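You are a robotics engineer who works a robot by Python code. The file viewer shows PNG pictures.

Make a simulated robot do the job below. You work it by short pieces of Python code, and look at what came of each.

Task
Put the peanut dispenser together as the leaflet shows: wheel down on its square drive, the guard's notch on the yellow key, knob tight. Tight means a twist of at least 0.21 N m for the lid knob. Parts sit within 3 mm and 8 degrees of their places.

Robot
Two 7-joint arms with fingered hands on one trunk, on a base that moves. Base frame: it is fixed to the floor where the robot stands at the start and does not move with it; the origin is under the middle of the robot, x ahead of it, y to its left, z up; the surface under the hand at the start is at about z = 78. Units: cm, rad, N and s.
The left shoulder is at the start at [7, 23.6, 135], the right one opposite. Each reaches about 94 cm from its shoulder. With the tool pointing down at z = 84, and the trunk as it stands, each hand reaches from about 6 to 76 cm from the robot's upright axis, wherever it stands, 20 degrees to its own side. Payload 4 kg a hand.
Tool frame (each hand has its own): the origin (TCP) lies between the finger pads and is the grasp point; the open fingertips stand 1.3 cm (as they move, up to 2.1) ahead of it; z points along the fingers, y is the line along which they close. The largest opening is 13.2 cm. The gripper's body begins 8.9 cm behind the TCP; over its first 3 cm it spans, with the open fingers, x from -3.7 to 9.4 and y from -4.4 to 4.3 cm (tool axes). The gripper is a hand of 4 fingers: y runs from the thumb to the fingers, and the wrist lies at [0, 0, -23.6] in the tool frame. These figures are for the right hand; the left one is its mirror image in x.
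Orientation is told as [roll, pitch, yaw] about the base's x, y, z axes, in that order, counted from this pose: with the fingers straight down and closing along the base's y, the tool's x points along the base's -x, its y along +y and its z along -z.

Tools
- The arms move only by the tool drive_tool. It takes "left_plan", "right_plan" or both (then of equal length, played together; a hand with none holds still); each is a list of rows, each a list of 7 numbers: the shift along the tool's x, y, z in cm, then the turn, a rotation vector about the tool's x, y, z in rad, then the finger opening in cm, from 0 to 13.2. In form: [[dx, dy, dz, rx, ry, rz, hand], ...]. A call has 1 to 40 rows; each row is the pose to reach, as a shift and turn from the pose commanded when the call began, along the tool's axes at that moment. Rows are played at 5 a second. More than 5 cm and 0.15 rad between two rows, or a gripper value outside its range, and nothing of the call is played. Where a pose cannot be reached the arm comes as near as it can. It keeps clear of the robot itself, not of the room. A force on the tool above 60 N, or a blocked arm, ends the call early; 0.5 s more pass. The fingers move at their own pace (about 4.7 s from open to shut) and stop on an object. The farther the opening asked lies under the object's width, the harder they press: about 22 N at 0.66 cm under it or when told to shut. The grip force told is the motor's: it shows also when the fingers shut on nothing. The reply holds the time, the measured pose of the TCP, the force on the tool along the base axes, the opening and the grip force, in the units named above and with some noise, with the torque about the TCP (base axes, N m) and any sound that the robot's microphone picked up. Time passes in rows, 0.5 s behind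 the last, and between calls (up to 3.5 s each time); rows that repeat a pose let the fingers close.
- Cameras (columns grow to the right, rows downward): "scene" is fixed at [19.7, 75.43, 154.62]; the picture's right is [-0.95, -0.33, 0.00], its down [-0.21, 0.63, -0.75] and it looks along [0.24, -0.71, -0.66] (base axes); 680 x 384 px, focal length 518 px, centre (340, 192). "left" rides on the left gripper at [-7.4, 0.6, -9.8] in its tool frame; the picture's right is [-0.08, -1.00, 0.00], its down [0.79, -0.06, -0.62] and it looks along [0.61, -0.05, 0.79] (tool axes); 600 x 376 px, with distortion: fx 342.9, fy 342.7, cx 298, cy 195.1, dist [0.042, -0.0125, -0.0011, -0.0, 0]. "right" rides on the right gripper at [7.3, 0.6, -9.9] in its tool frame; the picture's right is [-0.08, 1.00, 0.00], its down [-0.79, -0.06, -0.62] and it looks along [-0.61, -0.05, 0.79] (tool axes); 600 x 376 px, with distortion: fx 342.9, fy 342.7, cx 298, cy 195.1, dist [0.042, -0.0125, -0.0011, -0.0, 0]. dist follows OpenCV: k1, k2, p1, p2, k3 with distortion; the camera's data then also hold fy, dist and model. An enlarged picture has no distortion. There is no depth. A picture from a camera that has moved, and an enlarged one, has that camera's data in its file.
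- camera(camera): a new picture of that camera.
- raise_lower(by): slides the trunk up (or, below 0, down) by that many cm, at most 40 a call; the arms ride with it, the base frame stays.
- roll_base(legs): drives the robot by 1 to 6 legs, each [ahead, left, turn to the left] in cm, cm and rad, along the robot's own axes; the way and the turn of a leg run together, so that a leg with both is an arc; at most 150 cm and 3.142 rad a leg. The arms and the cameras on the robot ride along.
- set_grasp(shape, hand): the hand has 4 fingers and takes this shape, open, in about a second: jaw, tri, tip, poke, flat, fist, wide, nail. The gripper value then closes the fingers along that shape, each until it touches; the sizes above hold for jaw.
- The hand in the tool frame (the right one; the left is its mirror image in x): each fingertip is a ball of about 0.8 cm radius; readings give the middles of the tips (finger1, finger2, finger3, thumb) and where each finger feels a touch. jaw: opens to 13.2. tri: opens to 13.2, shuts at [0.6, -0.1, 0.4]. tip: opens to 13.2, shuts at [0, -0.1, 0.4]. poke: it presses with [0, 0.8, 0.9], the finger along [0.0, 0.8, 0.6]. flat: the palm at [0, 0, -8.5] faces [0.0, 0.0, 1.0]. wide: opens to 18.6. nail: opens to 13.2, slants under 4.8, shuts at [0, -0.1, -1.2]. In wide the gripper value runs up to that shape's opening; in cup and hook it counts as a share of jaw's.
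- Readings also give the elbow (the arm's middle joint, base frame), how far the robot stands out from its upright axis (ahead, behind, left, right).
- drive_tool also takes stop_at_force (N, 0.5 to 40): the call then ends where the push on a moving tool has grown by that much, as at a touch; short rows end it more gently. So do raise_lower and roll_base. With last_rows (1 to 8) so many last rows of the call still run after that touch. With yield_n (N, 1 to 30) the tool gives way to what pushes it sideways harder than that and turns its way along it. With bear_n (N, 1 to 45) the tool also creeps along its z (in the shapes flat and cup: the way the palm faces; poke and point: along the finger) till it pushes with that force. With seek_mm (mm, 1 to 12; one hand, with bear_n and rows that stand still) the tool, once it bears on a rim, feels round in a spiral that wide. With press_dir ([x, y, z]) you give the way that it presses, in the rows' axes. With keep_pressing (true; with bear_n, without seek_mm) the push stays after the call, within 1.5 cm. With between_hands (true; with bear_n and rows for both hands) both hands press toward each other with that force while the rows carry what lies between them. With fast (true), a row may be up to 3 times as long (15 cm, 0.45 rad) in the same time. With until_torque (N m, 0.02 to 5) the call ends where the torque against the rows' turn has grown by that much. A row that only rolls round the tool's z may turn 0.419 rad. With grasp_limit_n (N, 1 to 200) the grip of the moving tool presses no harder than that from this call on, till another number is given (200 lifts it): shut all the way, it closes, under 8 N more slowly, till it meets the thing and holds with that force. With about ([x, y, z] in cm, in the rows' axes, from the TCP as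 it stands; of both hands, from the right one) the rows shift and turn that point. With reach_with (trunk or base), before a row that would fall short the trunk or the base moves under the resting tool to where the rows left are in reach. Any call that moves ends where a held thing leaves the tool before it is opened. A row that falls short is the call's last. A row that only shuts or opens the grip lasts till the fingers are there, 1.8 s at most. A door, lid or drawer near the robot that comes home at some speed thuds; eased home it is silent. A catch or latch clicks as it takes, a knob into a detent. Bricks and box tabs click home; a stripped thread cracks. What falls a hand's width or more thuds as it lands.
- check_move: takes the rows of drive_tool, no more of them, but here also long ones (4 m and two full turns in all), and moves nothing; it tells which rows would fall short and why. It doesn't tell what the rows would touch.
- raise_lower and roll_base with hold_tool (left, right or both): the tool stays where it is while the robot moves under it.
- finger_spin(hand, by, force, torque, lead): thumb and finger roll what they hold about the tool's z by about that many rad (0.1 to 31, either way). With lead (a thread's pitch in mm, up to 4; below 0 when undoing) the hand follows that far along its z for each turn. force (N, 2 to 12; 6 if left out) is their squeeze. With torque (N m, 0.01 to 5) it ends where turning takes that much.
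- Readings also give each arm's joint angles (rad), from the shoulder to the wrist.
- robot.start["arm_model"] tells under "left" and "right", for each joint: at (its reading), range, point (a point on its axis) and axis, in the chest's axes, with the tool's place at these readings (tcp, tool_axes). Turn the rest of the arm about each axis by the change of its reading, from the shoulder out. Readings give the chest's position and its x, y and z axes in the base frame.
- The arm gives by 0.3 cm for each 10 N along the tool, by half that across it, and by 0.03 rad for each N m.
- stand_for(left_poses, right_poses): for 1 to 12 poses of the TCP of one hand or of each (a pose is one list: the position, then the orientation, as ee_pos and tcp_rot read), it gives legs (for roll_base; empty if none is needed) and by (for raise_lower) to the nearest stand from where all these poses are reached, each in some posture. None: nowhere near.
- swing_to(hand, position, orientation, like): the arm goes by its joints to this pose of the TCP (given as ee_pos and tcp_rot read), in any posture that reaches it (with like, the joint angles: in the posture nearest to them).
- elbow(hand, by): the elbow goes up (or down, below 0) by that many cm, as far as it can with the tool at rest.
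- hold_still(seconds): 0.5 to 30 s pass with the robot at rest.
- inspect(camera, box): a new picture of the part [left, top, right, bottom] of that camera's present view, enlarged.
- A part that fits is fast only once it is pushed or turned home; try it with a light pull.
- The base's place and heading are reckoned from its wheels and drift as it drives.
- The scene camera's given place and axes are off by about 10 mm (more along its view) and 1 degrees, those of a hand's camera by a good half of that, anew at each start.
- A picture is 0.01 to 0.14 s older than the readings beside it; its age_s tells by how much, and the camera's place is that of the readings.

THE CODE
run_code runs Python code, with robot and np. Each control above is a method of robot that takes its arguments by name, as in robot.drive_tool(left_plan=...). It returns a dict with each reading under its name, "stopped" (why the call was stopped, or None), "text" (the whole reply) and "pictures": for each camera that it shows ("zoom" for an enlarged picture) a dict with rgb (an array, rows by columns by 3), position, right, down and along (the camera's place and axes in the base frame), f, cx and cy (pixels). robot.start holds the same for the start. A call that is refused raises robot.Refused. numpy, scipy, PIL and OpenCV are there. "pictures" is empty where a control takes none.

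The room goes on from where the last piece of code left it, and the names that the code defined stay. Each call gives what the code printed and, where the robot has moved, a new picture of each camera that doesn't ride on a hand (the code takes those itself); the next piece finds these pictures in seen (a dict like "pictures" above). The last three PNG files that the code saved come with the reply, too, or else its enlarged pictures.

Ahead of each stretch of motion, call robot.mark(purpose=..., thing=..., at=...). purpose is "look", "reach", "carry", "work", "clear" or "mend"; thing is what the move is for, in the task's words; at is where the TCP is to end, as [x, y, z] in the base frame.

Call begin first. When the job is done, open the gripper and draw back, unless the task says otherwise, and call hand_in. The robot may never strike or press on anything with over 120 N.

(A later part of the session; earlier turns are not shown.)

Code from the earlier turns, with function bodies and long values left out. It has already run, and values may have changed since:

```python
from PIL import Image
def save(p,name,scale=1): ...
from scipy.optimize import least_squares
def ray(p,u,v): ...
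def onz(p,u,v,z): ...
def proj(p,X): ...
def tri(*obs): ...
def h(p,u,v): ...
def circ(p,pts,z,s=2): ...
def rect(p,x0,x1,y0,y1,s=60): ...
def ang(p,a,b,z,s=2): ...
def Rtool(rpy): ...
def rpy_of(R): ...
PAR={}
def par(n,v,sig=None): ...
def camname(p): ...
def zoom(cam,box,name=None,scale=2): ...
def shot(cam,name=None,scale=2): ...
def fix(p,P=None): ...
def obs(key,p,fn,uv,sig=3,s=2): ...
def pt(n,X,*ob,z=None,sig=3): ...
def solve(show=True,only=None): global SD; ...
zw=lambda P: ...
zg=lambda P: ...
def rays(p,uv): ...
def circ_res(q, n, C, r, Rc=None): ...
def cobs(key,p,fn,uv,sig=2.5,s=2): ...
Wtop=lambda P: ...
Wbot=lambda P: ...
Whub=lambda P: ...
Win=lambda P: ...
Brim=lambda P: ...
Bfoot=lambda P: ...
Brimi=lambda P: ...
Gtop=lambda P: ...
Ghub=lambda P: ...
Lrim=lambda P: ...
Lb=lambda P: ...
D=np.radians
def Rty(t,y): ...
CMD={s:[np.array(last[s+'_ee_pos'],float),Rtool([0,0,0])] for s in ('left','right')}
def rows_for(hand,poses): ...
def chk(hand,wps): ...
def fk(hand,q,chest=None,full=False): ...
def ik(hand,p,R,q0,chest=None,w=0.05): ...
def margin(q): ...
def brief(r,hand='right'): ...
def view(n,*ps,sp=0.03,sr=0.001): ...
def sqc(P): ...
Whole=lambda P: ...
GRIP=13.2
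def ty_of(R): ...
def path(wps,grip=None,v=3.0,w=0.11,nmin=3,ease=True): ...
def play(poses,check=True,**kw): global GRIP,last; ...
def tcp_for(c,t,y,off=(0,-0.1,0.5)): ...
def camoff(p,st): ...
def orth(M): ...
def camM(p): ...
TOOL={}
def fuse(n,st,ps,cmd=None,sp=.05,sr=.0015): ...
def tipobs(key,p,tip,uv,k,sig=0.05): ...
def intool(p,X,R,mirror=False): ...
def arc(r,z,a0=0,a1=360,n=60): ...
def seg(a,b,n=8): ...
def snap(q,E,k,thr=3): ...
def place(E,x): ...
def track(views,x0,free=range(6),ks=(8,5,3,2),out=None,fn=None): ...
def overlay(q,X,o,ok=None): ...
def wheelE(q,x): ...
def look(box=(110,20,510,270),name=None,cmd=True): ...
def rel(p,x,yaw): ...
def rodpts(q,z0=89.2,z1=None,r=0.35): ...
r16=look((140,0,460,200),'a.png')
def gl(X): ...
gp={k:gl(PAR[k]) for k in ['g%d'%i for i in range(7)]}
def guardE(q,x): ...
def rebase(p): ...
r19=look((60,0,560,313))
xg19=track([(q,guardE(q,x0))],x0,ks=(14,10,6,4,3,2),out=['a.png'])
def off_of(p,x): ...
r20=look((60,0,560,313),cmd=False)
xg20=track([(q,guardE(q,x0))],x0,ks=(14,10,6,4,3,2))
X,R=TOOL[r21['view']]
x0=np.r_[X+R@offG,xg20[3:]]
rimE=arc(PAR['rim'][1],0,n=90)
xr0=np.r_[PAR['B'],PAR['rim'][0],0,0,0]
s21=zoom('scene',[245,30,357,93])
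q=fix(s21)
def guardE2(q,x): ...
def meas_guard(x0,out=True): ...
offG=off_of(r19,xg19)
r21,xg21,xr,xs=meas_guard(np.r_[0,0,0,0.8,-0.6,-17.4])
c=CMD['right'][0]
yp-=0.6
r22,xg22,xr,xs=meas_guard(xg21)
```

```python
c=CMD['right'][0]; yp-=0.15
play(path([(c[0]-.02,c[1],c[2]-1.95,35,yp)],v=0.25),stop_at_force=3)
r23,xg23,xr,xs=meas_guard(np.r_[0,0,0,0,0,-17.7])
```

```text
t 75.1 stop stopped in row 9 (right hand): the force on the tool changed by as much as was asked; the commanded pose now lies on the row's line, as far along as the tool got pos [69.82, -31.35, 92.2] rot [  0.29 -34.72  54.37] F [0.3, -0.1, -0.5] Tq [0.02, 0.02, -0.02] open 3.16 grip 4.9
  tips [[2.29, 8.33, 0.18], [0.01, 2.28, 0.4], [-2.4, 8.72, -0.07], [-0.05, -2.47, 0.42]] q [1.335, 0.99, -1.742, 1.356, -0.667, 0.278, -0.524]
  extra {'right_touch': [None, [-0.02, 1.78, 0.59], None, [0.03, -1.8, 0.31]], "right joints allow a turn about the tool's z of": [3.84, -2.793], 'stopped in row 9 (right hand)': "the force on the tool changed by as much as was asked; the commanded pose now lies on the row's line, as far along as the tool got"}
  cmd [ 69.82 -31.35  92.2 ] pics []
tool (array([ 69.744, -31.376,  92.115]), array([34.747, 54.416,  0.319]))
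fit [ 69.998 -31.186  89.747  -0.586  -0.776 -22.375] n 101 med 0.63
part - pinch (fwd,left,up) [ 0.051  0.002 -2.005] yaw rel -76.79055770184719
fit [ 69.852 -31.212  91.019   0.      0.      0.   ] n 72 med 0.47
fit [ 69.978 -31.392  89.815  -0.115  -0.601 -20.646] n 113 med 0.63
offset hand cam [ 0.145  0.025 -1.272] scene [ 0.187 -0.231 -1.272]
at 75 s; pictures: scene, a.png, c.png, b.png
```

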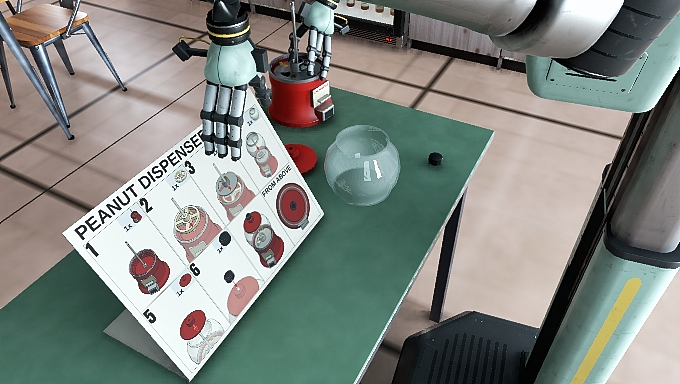

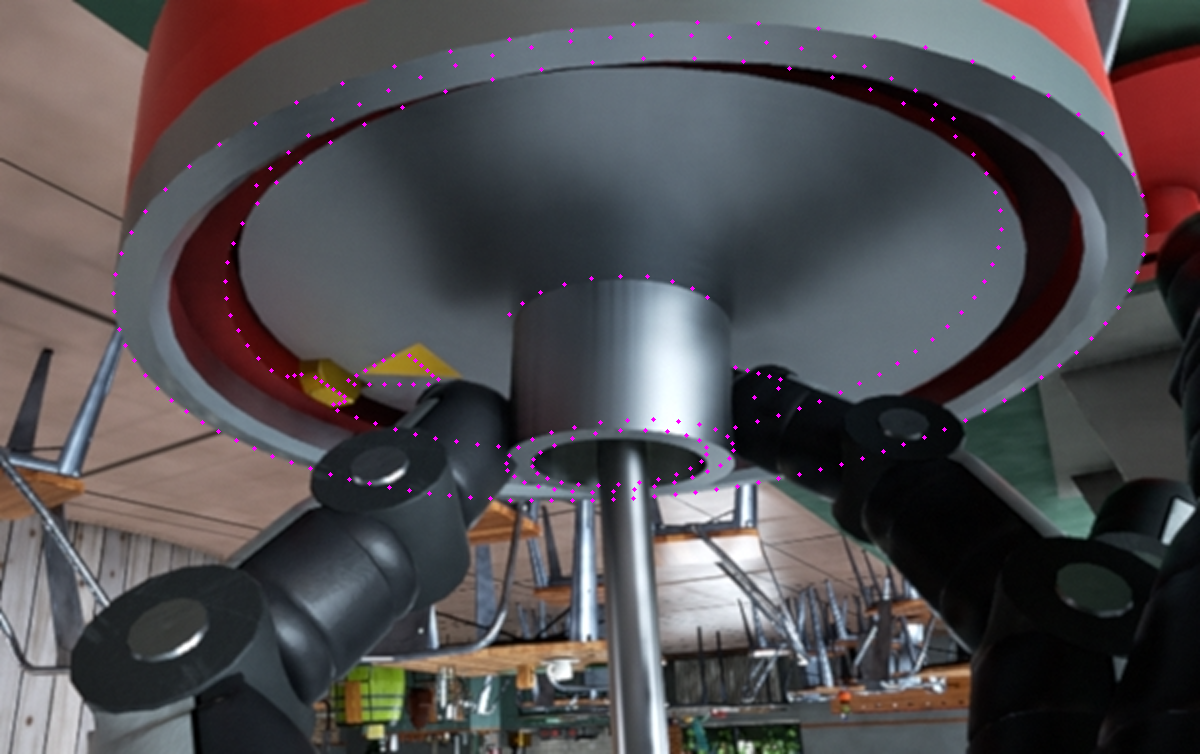

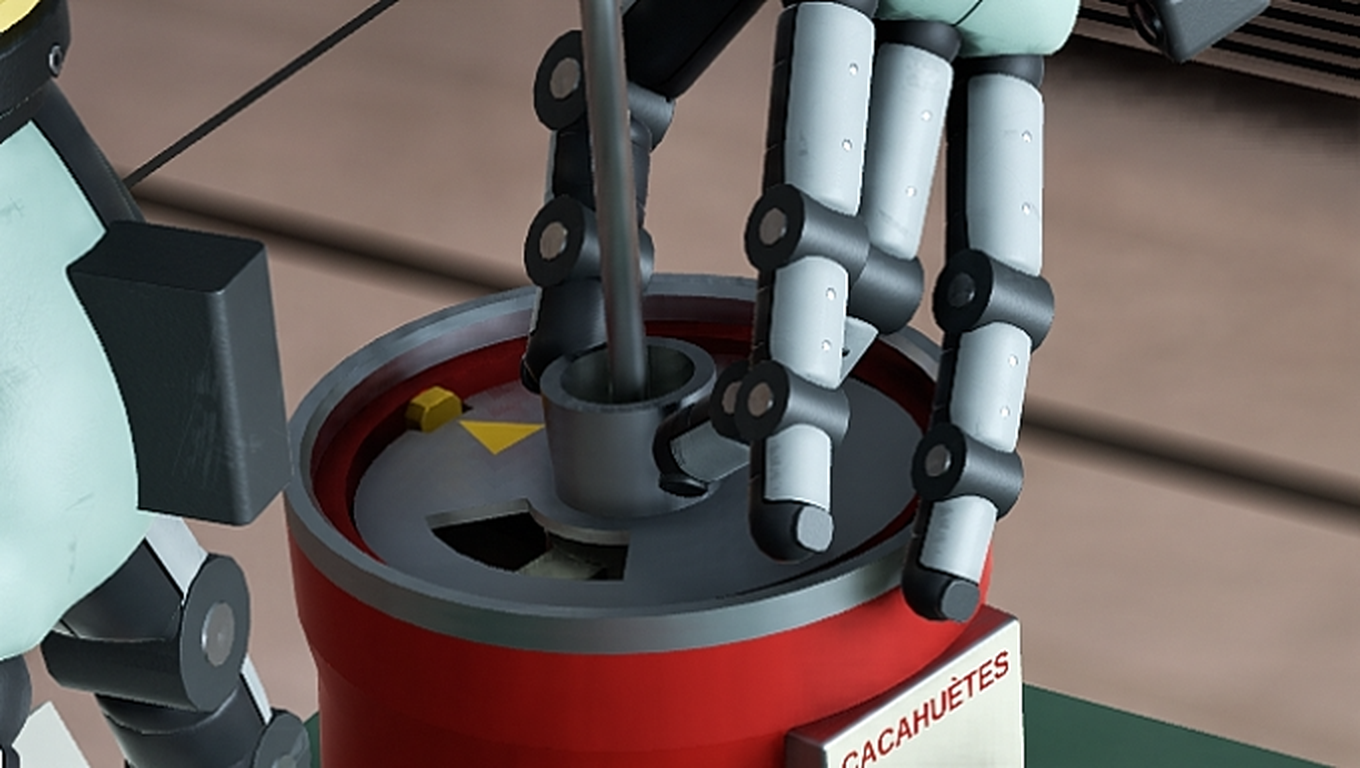

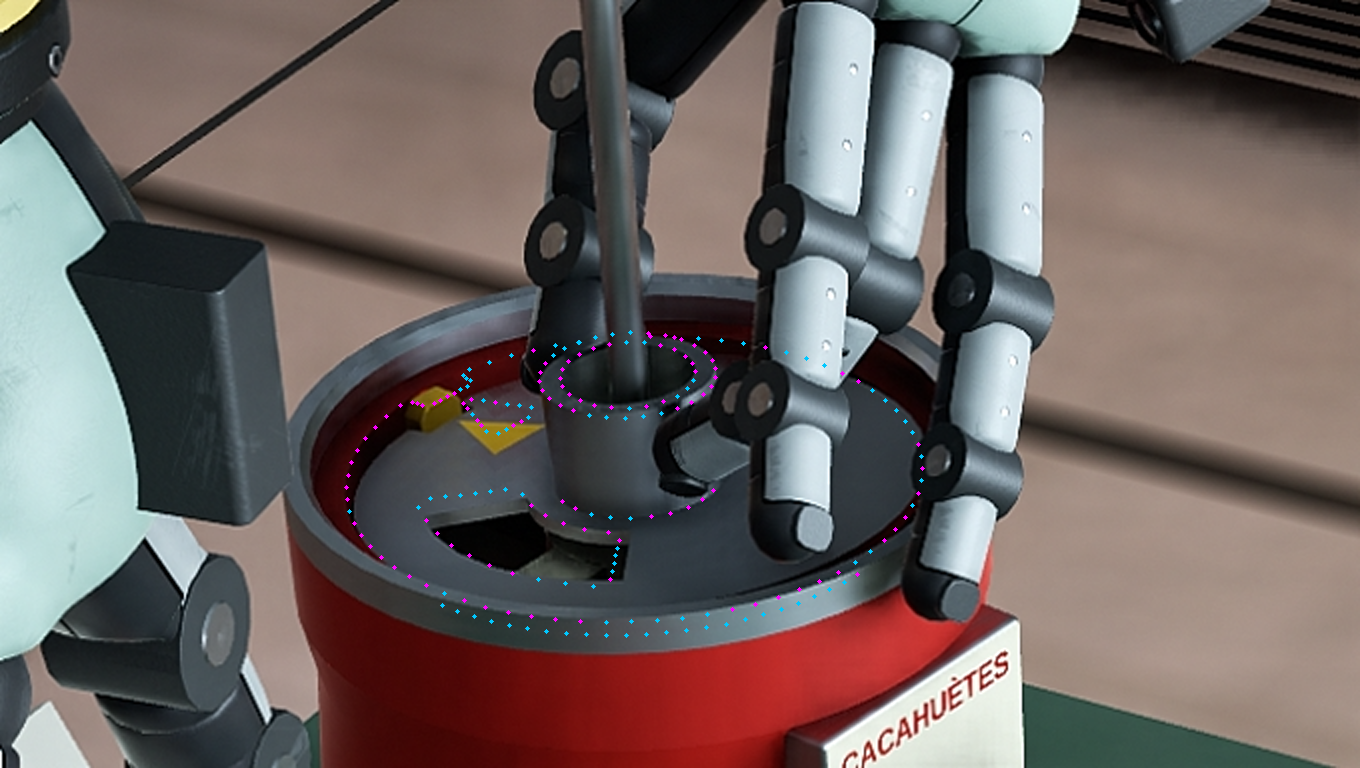

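```python
s23=zoom('scene',[245,30,357,93]); qs=fix(s23); qh=fix(r23); qh['position']=qh['position']-(xr[:3]-xr0[:3])
top=np.array([0,0,PAR['gh'][0]])
def P3(pts,x): return place(np.c_[np.array(pts),np.zeros((len(pts),3))],x)[:,:3]
f=lambda x:np.r_[(proj(qs,P3([gp['g0'],gp['t1'],gp['t2'],gp['g1'],gp['g4'],gp['g3'],top],x))*2-[(458,421),(494,454),(545,425),(428,516),(527,499),(631,533),(628,373)]).ravel(),(proj(qh,P3([gp['g0'],gp['t2'],top],x))*2-[(363,375),(419,343),(622,464)]).ravel()]
r=least_squares(f,np.r_[PAR['B'],89.8,0,0,-17.5]); print(r.x,r.fun.round(0))
def vis_rim(q,E,x):
    W=place(E,x)[:,:3]; d=q['position']-W; t=(PAR['rim'][0]-W[:,2])/d[:,2]; P=W+d*t[:,None]
    return E[(t<0)|(np.linalg.norm(P[:,:2]-PAR['B'],axis=1)<6.7)]
xg23=track([(qh,vis_rim(qh,guardE(qh,r.x),r.x)),(qs,vis_rim(qs,guardE(qs,r.x),r.x))],r.x,ks=(3,2,2),out=['a.png','b.png'])
E=place(arc(PAR['gR'][0],0,n=12),xg23)[:,:3]
for e in E: print(round(np.degrees(np.arctan2(*(e[:2]-PAR['B'])[::-1]))),np.linalg.norm(e[:2]-PAR['B']).round(2),e[2].round(2))
# step radii from earlier picture
q=fix(r16)
for z in (90.0,90.2,90.4): print(z,[np.linalg.norm(onz(q,u/2,v/2,z)[:2]-PAR['B']).round(2) for u,v in [(261,300),(1057,265),(213,345),(1111,290),(520,541)]])
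```

```text
[ 69.674 -31.103  89.929   1.508   3.242 -17.849] [ 1.  1.  0.  1.  0.  1. -3.  1.  1. -0.  2. -2.  1.  3. -1. -0. -0.  2.
 -0.  1.]
fit [ 69.694 -31.094  89.937   1.875   3.77  -18.348] n 272 med 0.28
-18 5.84 89.5
12 5.88 89.59
43 5.94 89.77
73 6.01 90.0
102 6.05 90.21
132 6.07 90.34
161 6.07 90.37
-169 6.05 90.28
-139 6.0 90.1
-110 5.94 89.88
-79 5.88 89.67
-49 5.85 89.53
90.0 [np.float64(6.01), np.float64(6.07), np.float64(6.79), np.float64(6.91), np.float64(7.1)]
90.2 [np.float64(6.02), np.float64(6.04), np.float64(6.73), np.float64(6.83), np.float64(6.7)]
90.4 [np.float64(6.05), np.float64(6.03), np.float64(6.69), np.float64(6.76), np.float64(6.3)]
at 75 s; pictures: a.png, b.png
```

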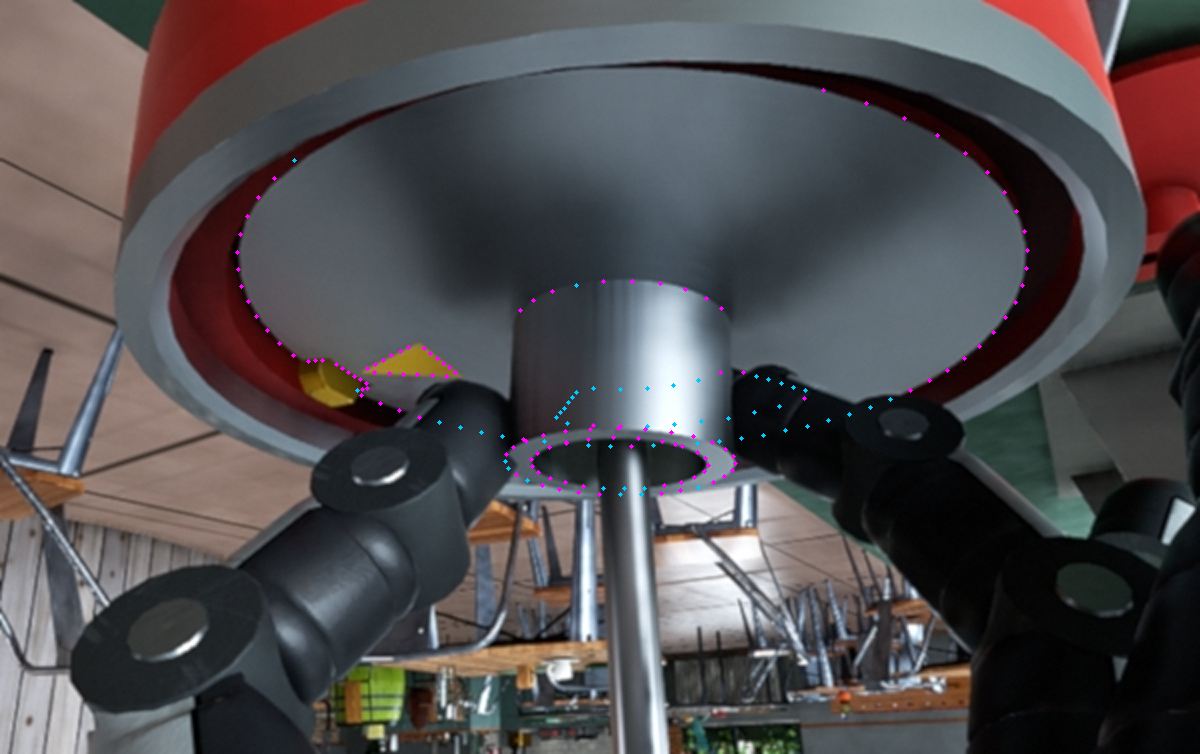

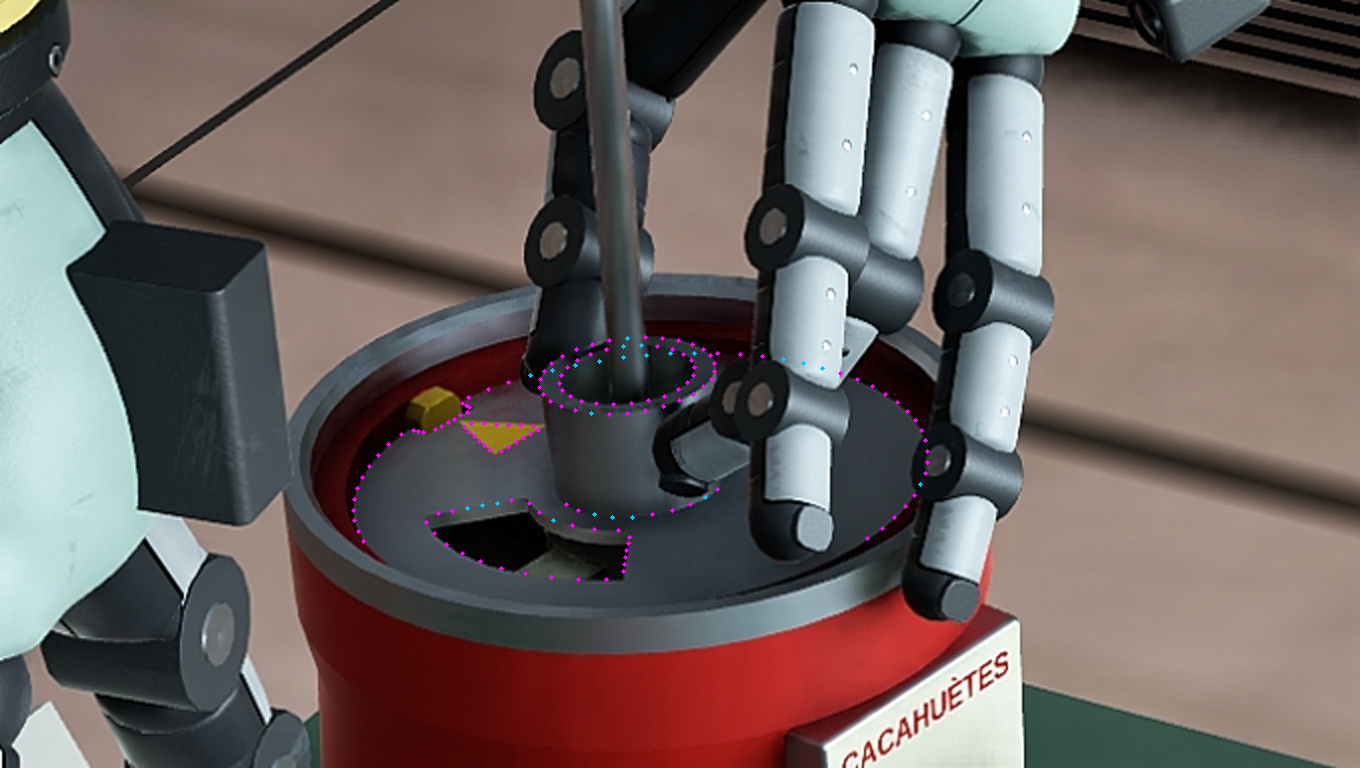

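```python
c,R=CMD['right']; u=np.array([np.cos(D(-28)),np.sin(D(-28)),0]); ez=np.array([0,0,1.])
ps=[(c+u*a+ez*b,R,GRIP) for a,b in [(.1,.15),(.2,.2),(.2,.1),(.18,-.1),(.14,-.3),(.1,-.45),(.08,-.55)]]
play(ps,stop_at_force=5)
def meas_guard2(xs):
    p=look((60,0,560,313),cmd=False); qh=fix(p); xr=track([(qh,rimE)],xr0,free=[0,1,2],ks=(10,6,4,3,2)); qh['position']=qh['position']-(xr[:3]-xr0[:3])
    qs=fix(zoom('scene',[245,30,357,93],'c.png'))
    return track([(qh,vis_rim(qh,guardE(qh,xs),xs)),(qs,vis_rim(qs,guardE(qs,xs),xs))],xs,ks=(6,4,3,2,2),out=['a.png','b.png'])
xg24=meas_guard2(np.r_[PAR['B'],89.5,0,0,-17.8])
```

```text
t 76.9 stop None pos [69.82, -31.31, 91.79] rot [  0.34 -34.78  54.03] F [1.0, 0.4, 0.2] Tq [-0.03, -0.04, 0.02] open 3.15 grip 4.8
  tips [[2.29, 8.33, 0.18], [0.07, 2.4, 0.51], [-2.4, 8.72, -0.07], [0.05, -2.53, 0.3]] q [1.325, 0.984, -1.738, 1.349, -0.656, 0.272, -0.52]
  extra {'right_touch': [None, [0.02, 1.75, 0.53], None, [0.04, -1.68, 0.26]], "right joints allow a turn about the tool's z of": [3.84, -2.793]}
  cmd [ 69.891 -31.388  91.65 ] pics []
tool (array([ 69.82 , -31.424,  91.712]), array([34.766, 53.989,  0.281]))
fit [ 69.813 -31.275  91.013   0.      0.      0.   ] n 68 med 0.65
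fit [ 69.873 -31.104  89.532   0.187   0.295 -19.301] n 255 med 0.27
at 77 s; pictures: scene, c.png, a.png, b.png
```

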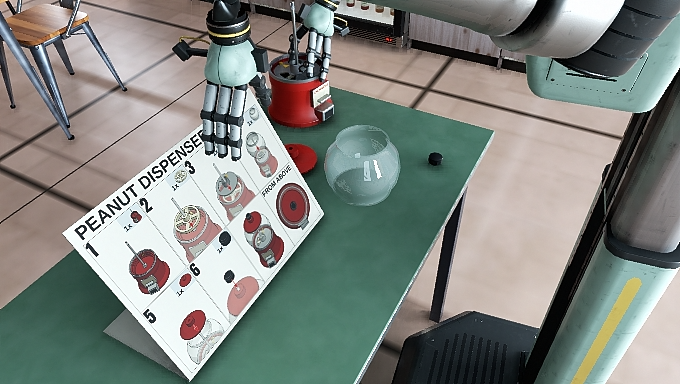

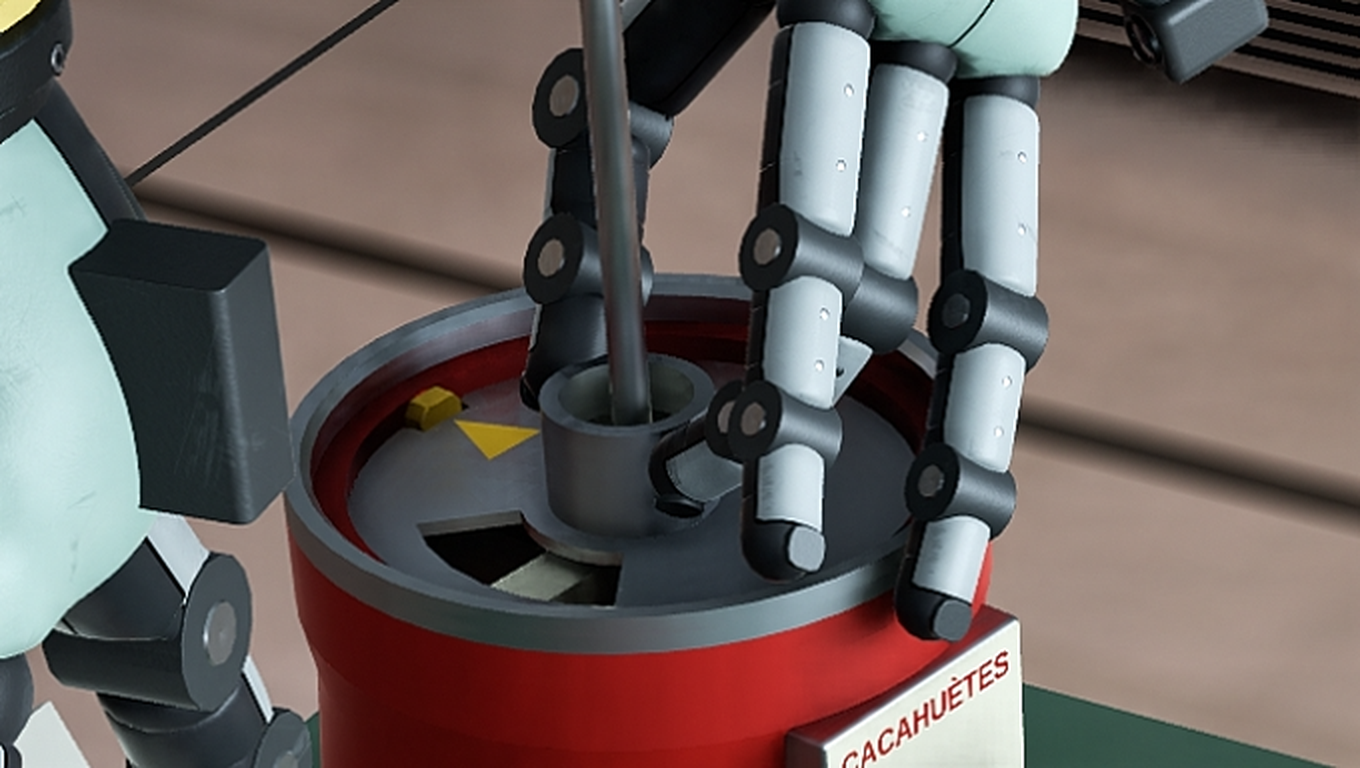

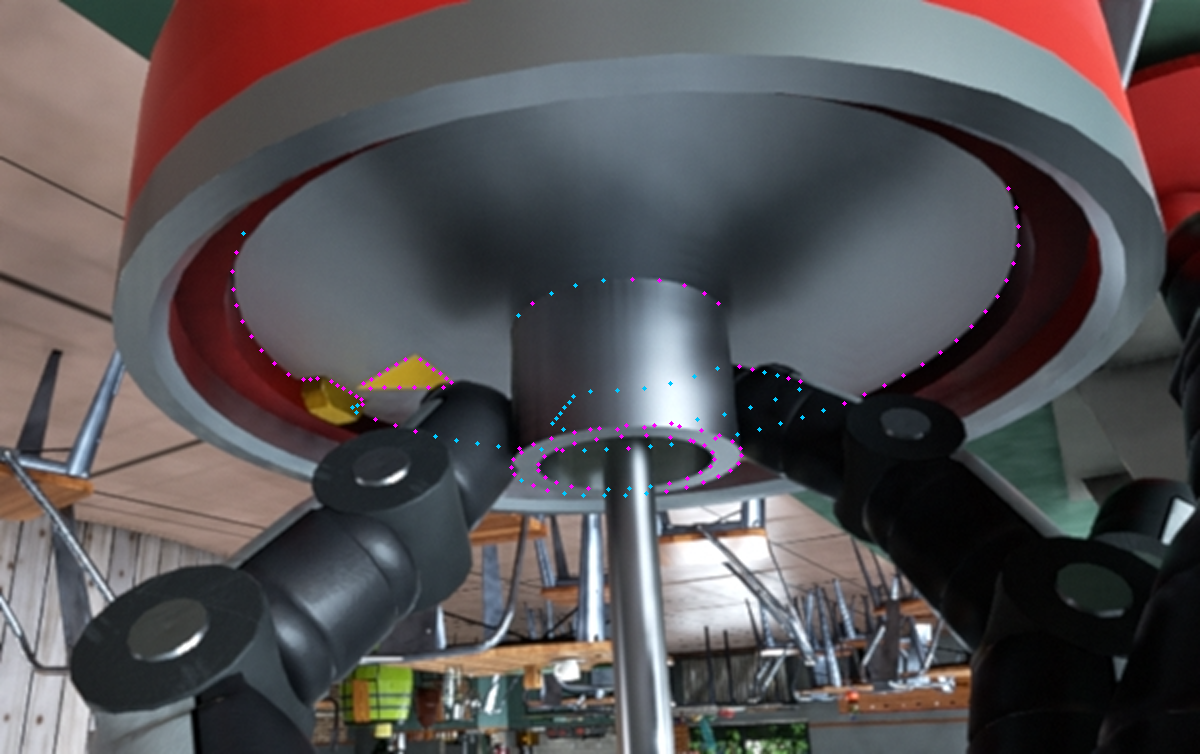

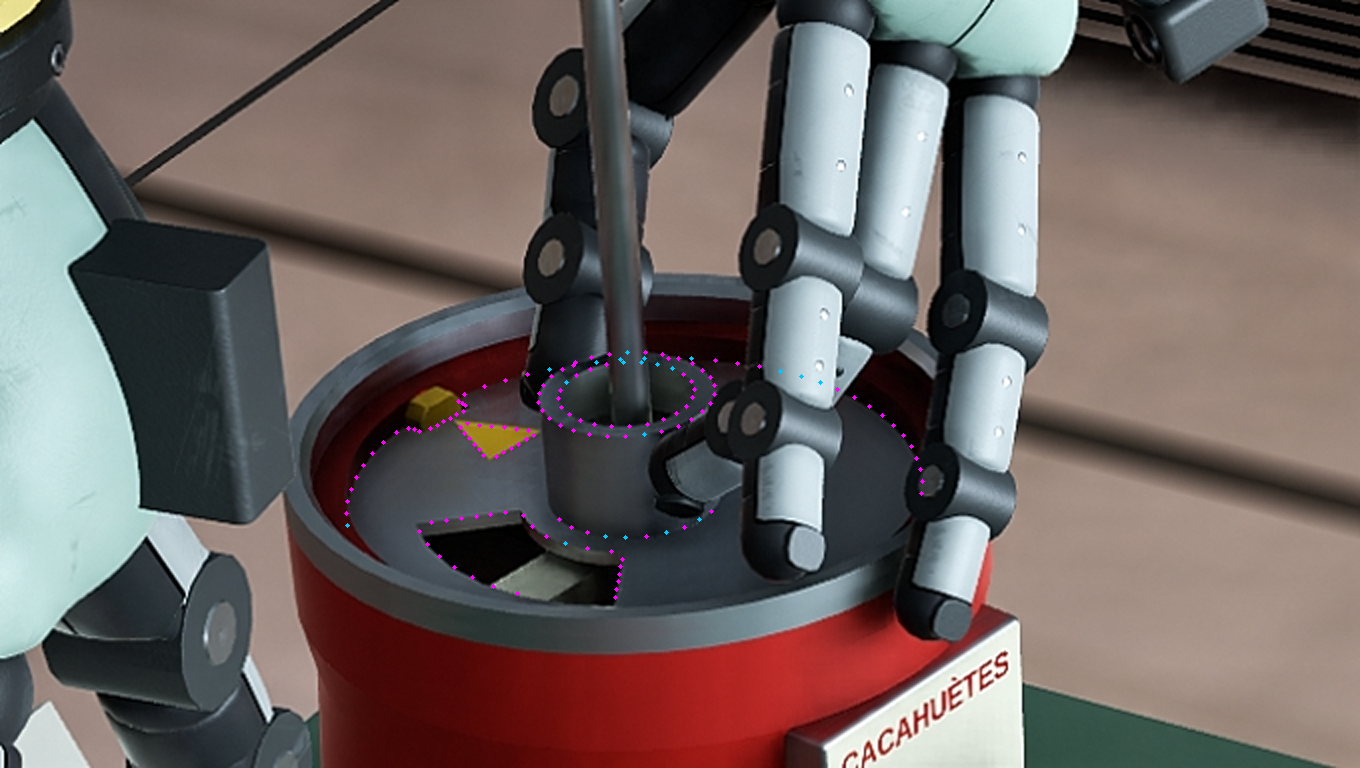

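```python
c,R=CMD['right']; e=c-R[:,2]*9.5
robot.mark(purpose='clear',thing='guard',at=list(e))
ps=[(c,R,6.0),(c+[0,0,.1],R,6.0),(c+[-.03,-.04,.25],R,6.0)]+path([tuple(e)+(35,54)],grip=9,v=2.2)
play(ps)
r25=look((140,0,460,200),cmd=False); qh=fix(r25); qs=fix(zoom('scene',[245,40,357,103])); xs=np.r_[PAR['B'],89.5,0,0,-18.5]
track([(qh,vis_rim(qh,guardE(qh,xs),xs))],xs,ks=(6,4,3,2,2)); save(r25,'a.png',2)
track([(qs,vis_rim(qs,guardE(qs,xs),xs))],xs,free=[2,3,4,5],ks=(4,3,2,2)); save(qs,'b.png',2)
sg=zoom('scene',[283,120,440,208],'c.png')
```

```text
t 80.6 stop None pos [66.38, -35.96, 99.68] rot [  0.06 -35.12  53.51] F [0.0, 0.3, 0.1] Tq [-0.02, 0.01, 0.01] open 8.73 grip 0.1
  tips [[2.35, 9.9, -0.89], [0.02, 5.23, 0.65], [-2.29, 10.13, -1.1], [-0.01, -5.39, 0.34]] q [1.443, 1.19, -1.686, 1.532, -0.81, 0.293, -0.525]
  extra {"right joints allow a turn about the tool's z of": [3.665, -2.618]}
  cmd [ 66.777 -35.813  99.458] pics []
tool (array([ 66.361, -35.983,  99.631]), array([35.139, 53.523,  0.018]))
fit [ 69.858 -31.207  89.482  -0.143   0.281 -19.3  ] n 140 med 0.22
fit [ 69.791 -31.16   89.544  -1.049   1.171 -20.554] n 117 med 0.53
at 81 s; pictures: scene, a.png, b.png, c.png
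```

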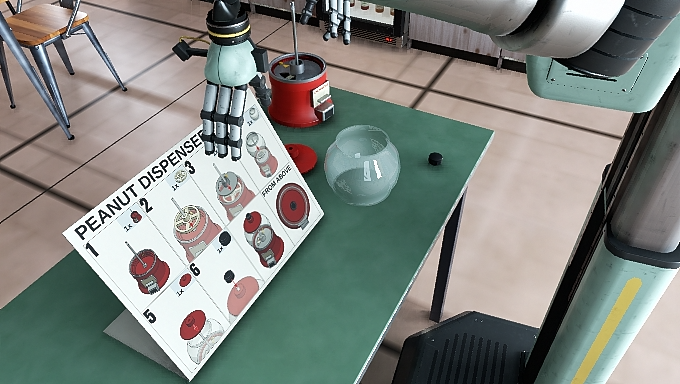

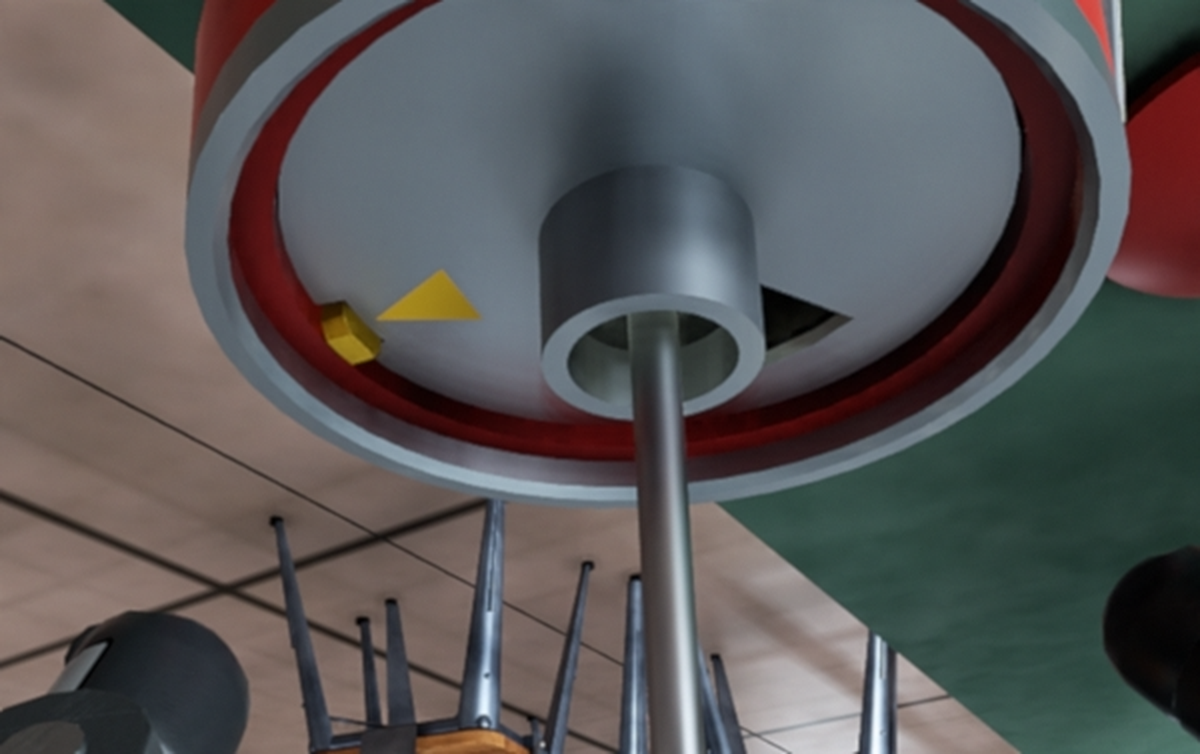

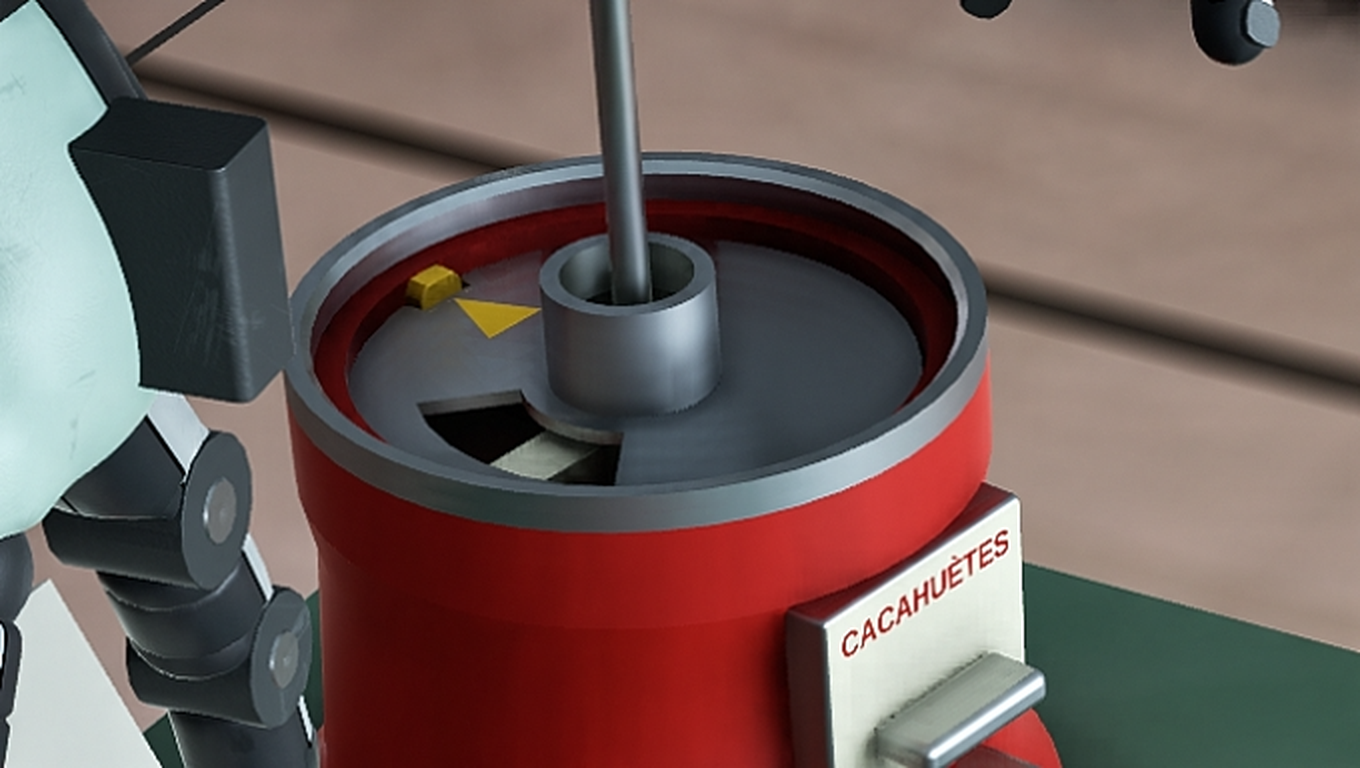

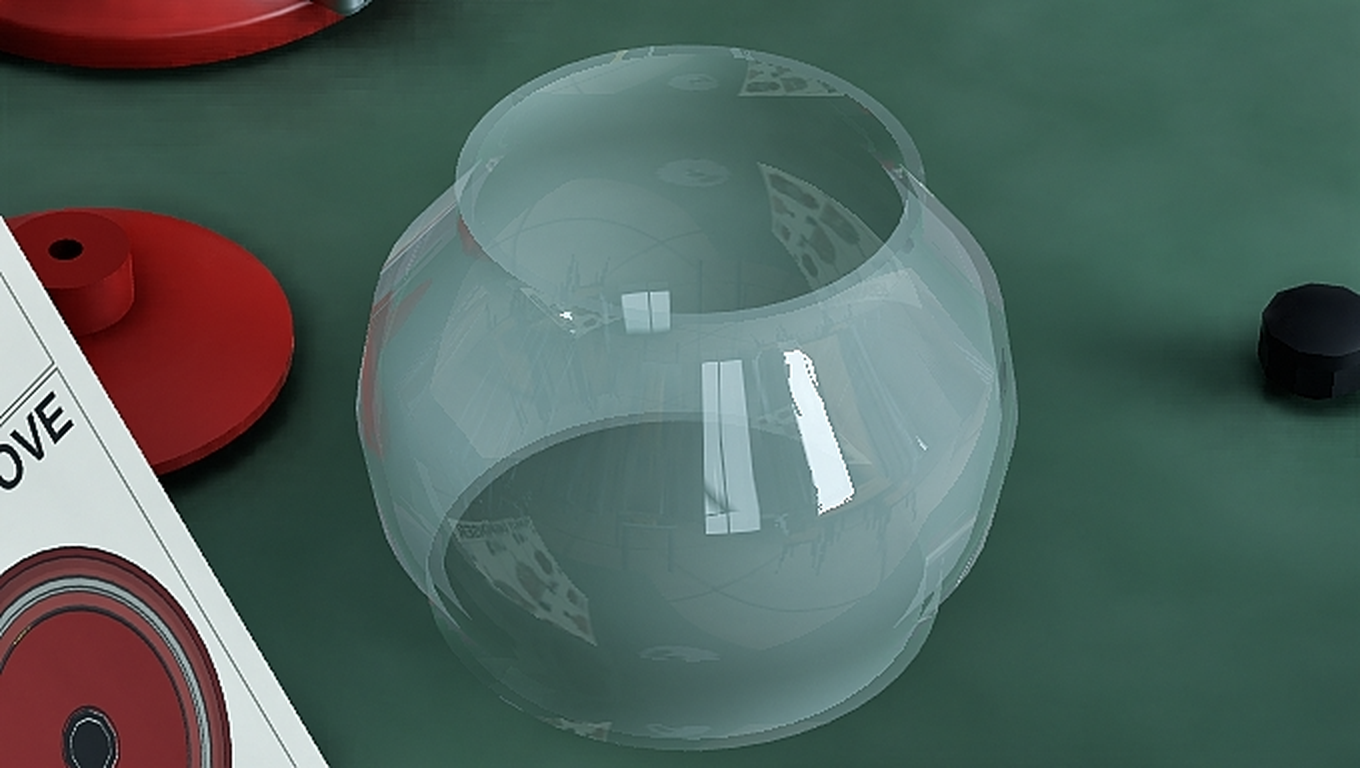

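```python
def enh(p,name,lo=2,hi=98):
    im=p['rgb'].astype(float); g=im.mean(2); a,b=np.percentile(g,[lo,hi]); im=np.clip((im-a)/(b-a),0,1)*255
    Image.fromarray(im.astype(np.uint8)).resize((im.shape[1]*2,im.shape[0]*2),Image.LANCZOS).save(name)
sg2=zoom('scene',[306,118,419,182]); enh(sg2,'a.png',5,97)
lg=zoom('left',[370,50,600,260]); enh(lg,'b.png',25,99.5)
p5=zoom('scene',[150,295,270,372]); p7=zoom('scene',[205,205,325,275])
A=rect(p5,1.5,10.5,0.8,11,80); B=rect(p7,22.5,31.5,1.8,12,80)
n=min(len(A),len(B)); Image.fromarray(np.hstack([A[:n],B[:n]])).save('c.png')
```

```text
at 81 s; pictures: a.png, b.png, c.png
```

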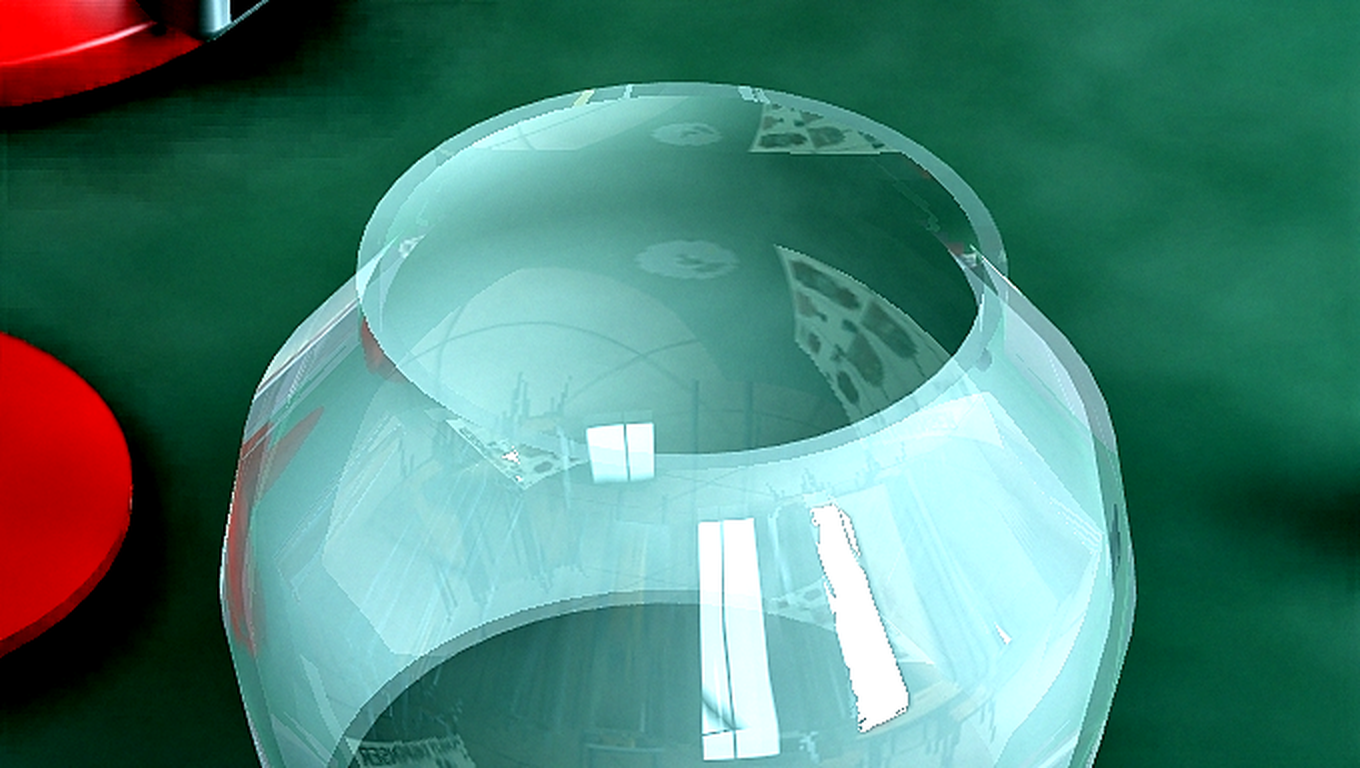

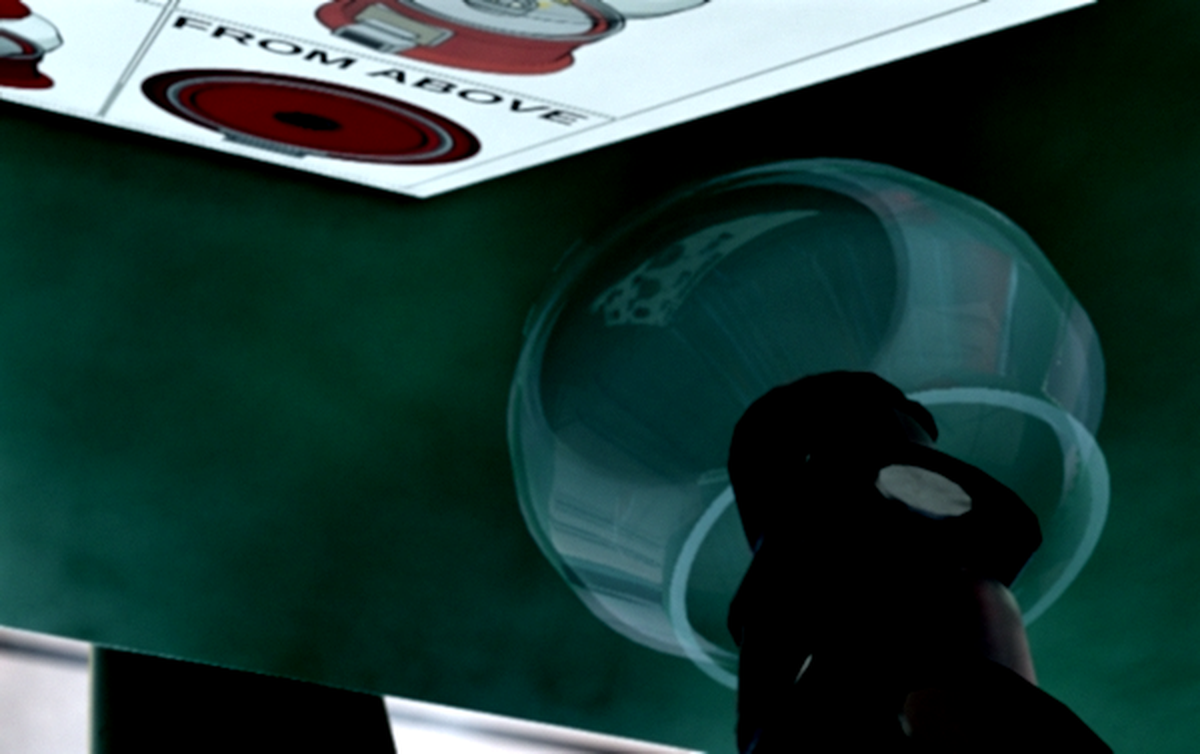

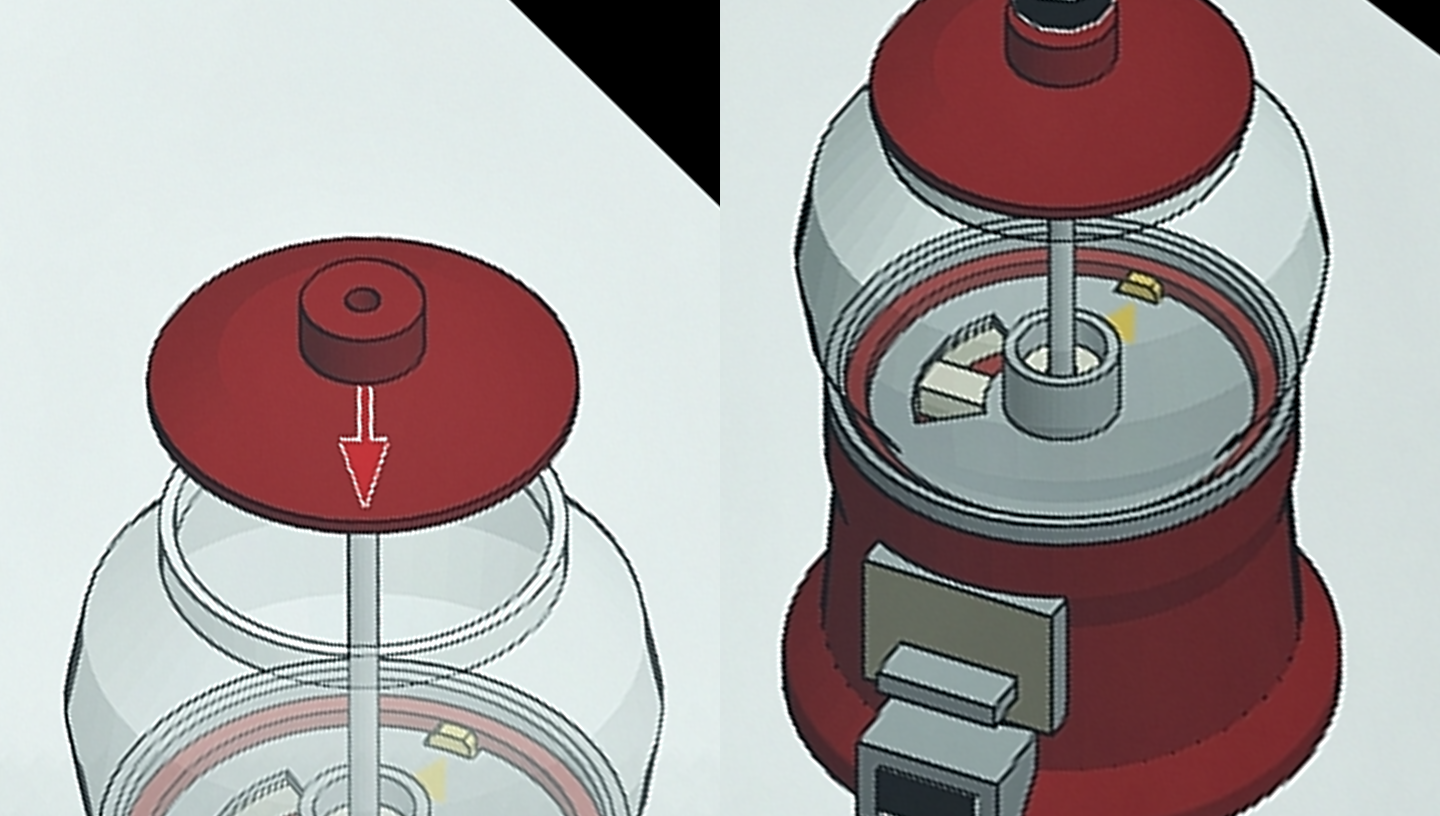

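```python
T=PAR['T'][0]; view('vl2',lg,sp=.15,sr=.003)
pt('lc',None,(lg,421,198)); pt('lk',None,(lg,307,121)); pt('lf',None,(lg,613,119))
par('O',[45,-6.5]); par('Ob',6.5); par('Ot',[12.5,5.5]); par('Oti',5.2)
Obot=lambda P:(P['O'],P['T'],P['Ob']); Otop=lambda P:(P['O'],P['T']+P['Ot'][0],P['Ot'][1]); Otin=lambda P:(P['O'],P['T']+P['Ot'][0],P['Oti'])
cobs('Ob',sg,Obot,[(685,751),(432,605),(938,610)]); cobs('Ot',sg2,Otop,[(357,265),(680,82),(1007,262),(440,146),(920,146)])
cobs('Ot',lg,Otop,[(669,600),(1109,490),(960,387)]); cobs('Oti',sg2,Otin,[(680,96)]); cobs('Oti',lg,Otin,[(685,600),(1091,490),(960,402)])
solve(['O','Ob','Ot','Oti','T','B','L','lidh'])
O=PAR['O']; zt=PAR['T'][0]+PAR['Ot'][0]
X,R=TOOL[r25['view']]; CMD['right']=[X.copy(),R.copy()]
for yw in (30,):
    chk('right',[(56,-28,102,20,45),(46,-10,99,0,yw),(O[0],O[1],zt,0,yw),(O[0]+1,O[1]-2,zt+12,0,yw),(52,-17,119,0,yw),(60,-25,122.5,0,yw),(69.8,-31.1,122,0,yw),(69.8,-31.1,103,0,yw)])
```

```text
O [44.83  -6.986] +- [0.079 0.134]
Ob [6.565] +- [0.061]
Ot [12.5    5.588] +- [0.092 0.031]
Oti [5.164] +- [0.043]
T [78.132] +- [0.09]
B [ 69.789 -31.163] +- [0.1   0.076]
L [63.009 -9.824] +- [0.097 0.093]
lidh [63.009 -9.825 82.198] +- [0.098 0.095 0.105]
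cost 30.768339962159672 526 big: []
every row is in reach
right fingertips at the last pose, as now bent (base frame): [[63.0, -23.5, 103.7], [67.3, -26.4, 102.2], [66.8, -21.0, 103.9], [72.6, -35.6, 102.5]]
at 81 s; pictures: scene
```

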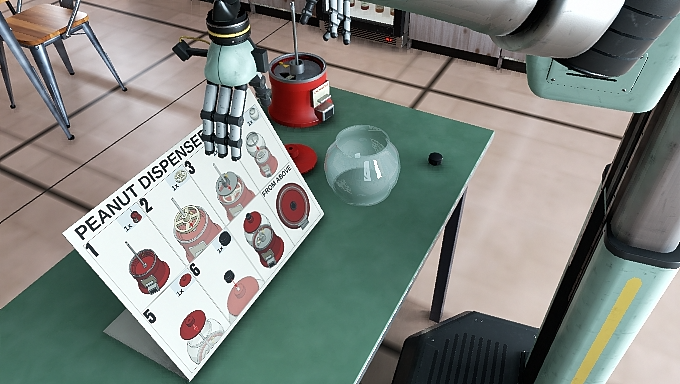

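```python
robot.mark(purpose='reach',thing='globe',at=[O[0],O[1],zt-0.2])
last=robot.set_grasp(shape='jaw',hand='right'); GRIP=13.2
play(path([(56,-31,101.5,24,47),(47,-16,100,8,35),(O[0]-.6,O[1]-.4,zt+4,0,30)],grip=13.2,v=3.0))
```

```text
t 85.8 stop None pos [44.49, -7.28, 94.36] rot [ 0.06  0.17 30.08] F [0.1, -0.1, -1.0] Tq [-0.01, -0.01, -0.02] open 13.11 grip 0.0
  tips [[2.35, 7.35, 0.51], [0.02, 7.42, 0.49], [-2.26, 7.41, 0.53], [-0.03, -7.68, 0.21]] q [1.641, 0.372, -1.97, 2.066, -1.211, -0.119, 1.134]
  extra {"right joints allow a turn about the tool's z of": [1.92, -4.363]}
  cmd [44.23  -7.386 94.633] pics []
at 86 s; pictures: scene
```

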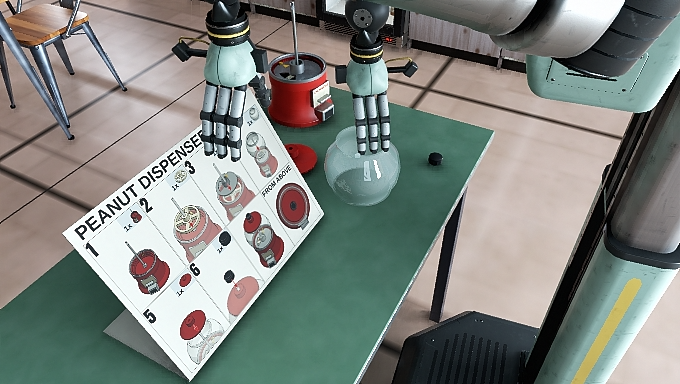

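```python
r26=look((40,0,580,338),'b.png',cmd=False); q=fix(r26)
def globeE(): return np.vstack([arc(PAR['Ot'][1],PAR['Ot'][0],n=60),arc(PAR['Oti'][0],PAR['Ot'][0],n=60)])
x0=np.r_[O,PAR['T'],0,0,0]
overlay(q,place(np.vstack([globeE(),arc(6.565,0)]),x0)[:,:3],'a.png')
```

```text
tool (array([44.467, -7.284, 94.345]), array([-0.16 , 30.15 ,  0.037]))
at 86 s; pictures: b.png, a.png
```

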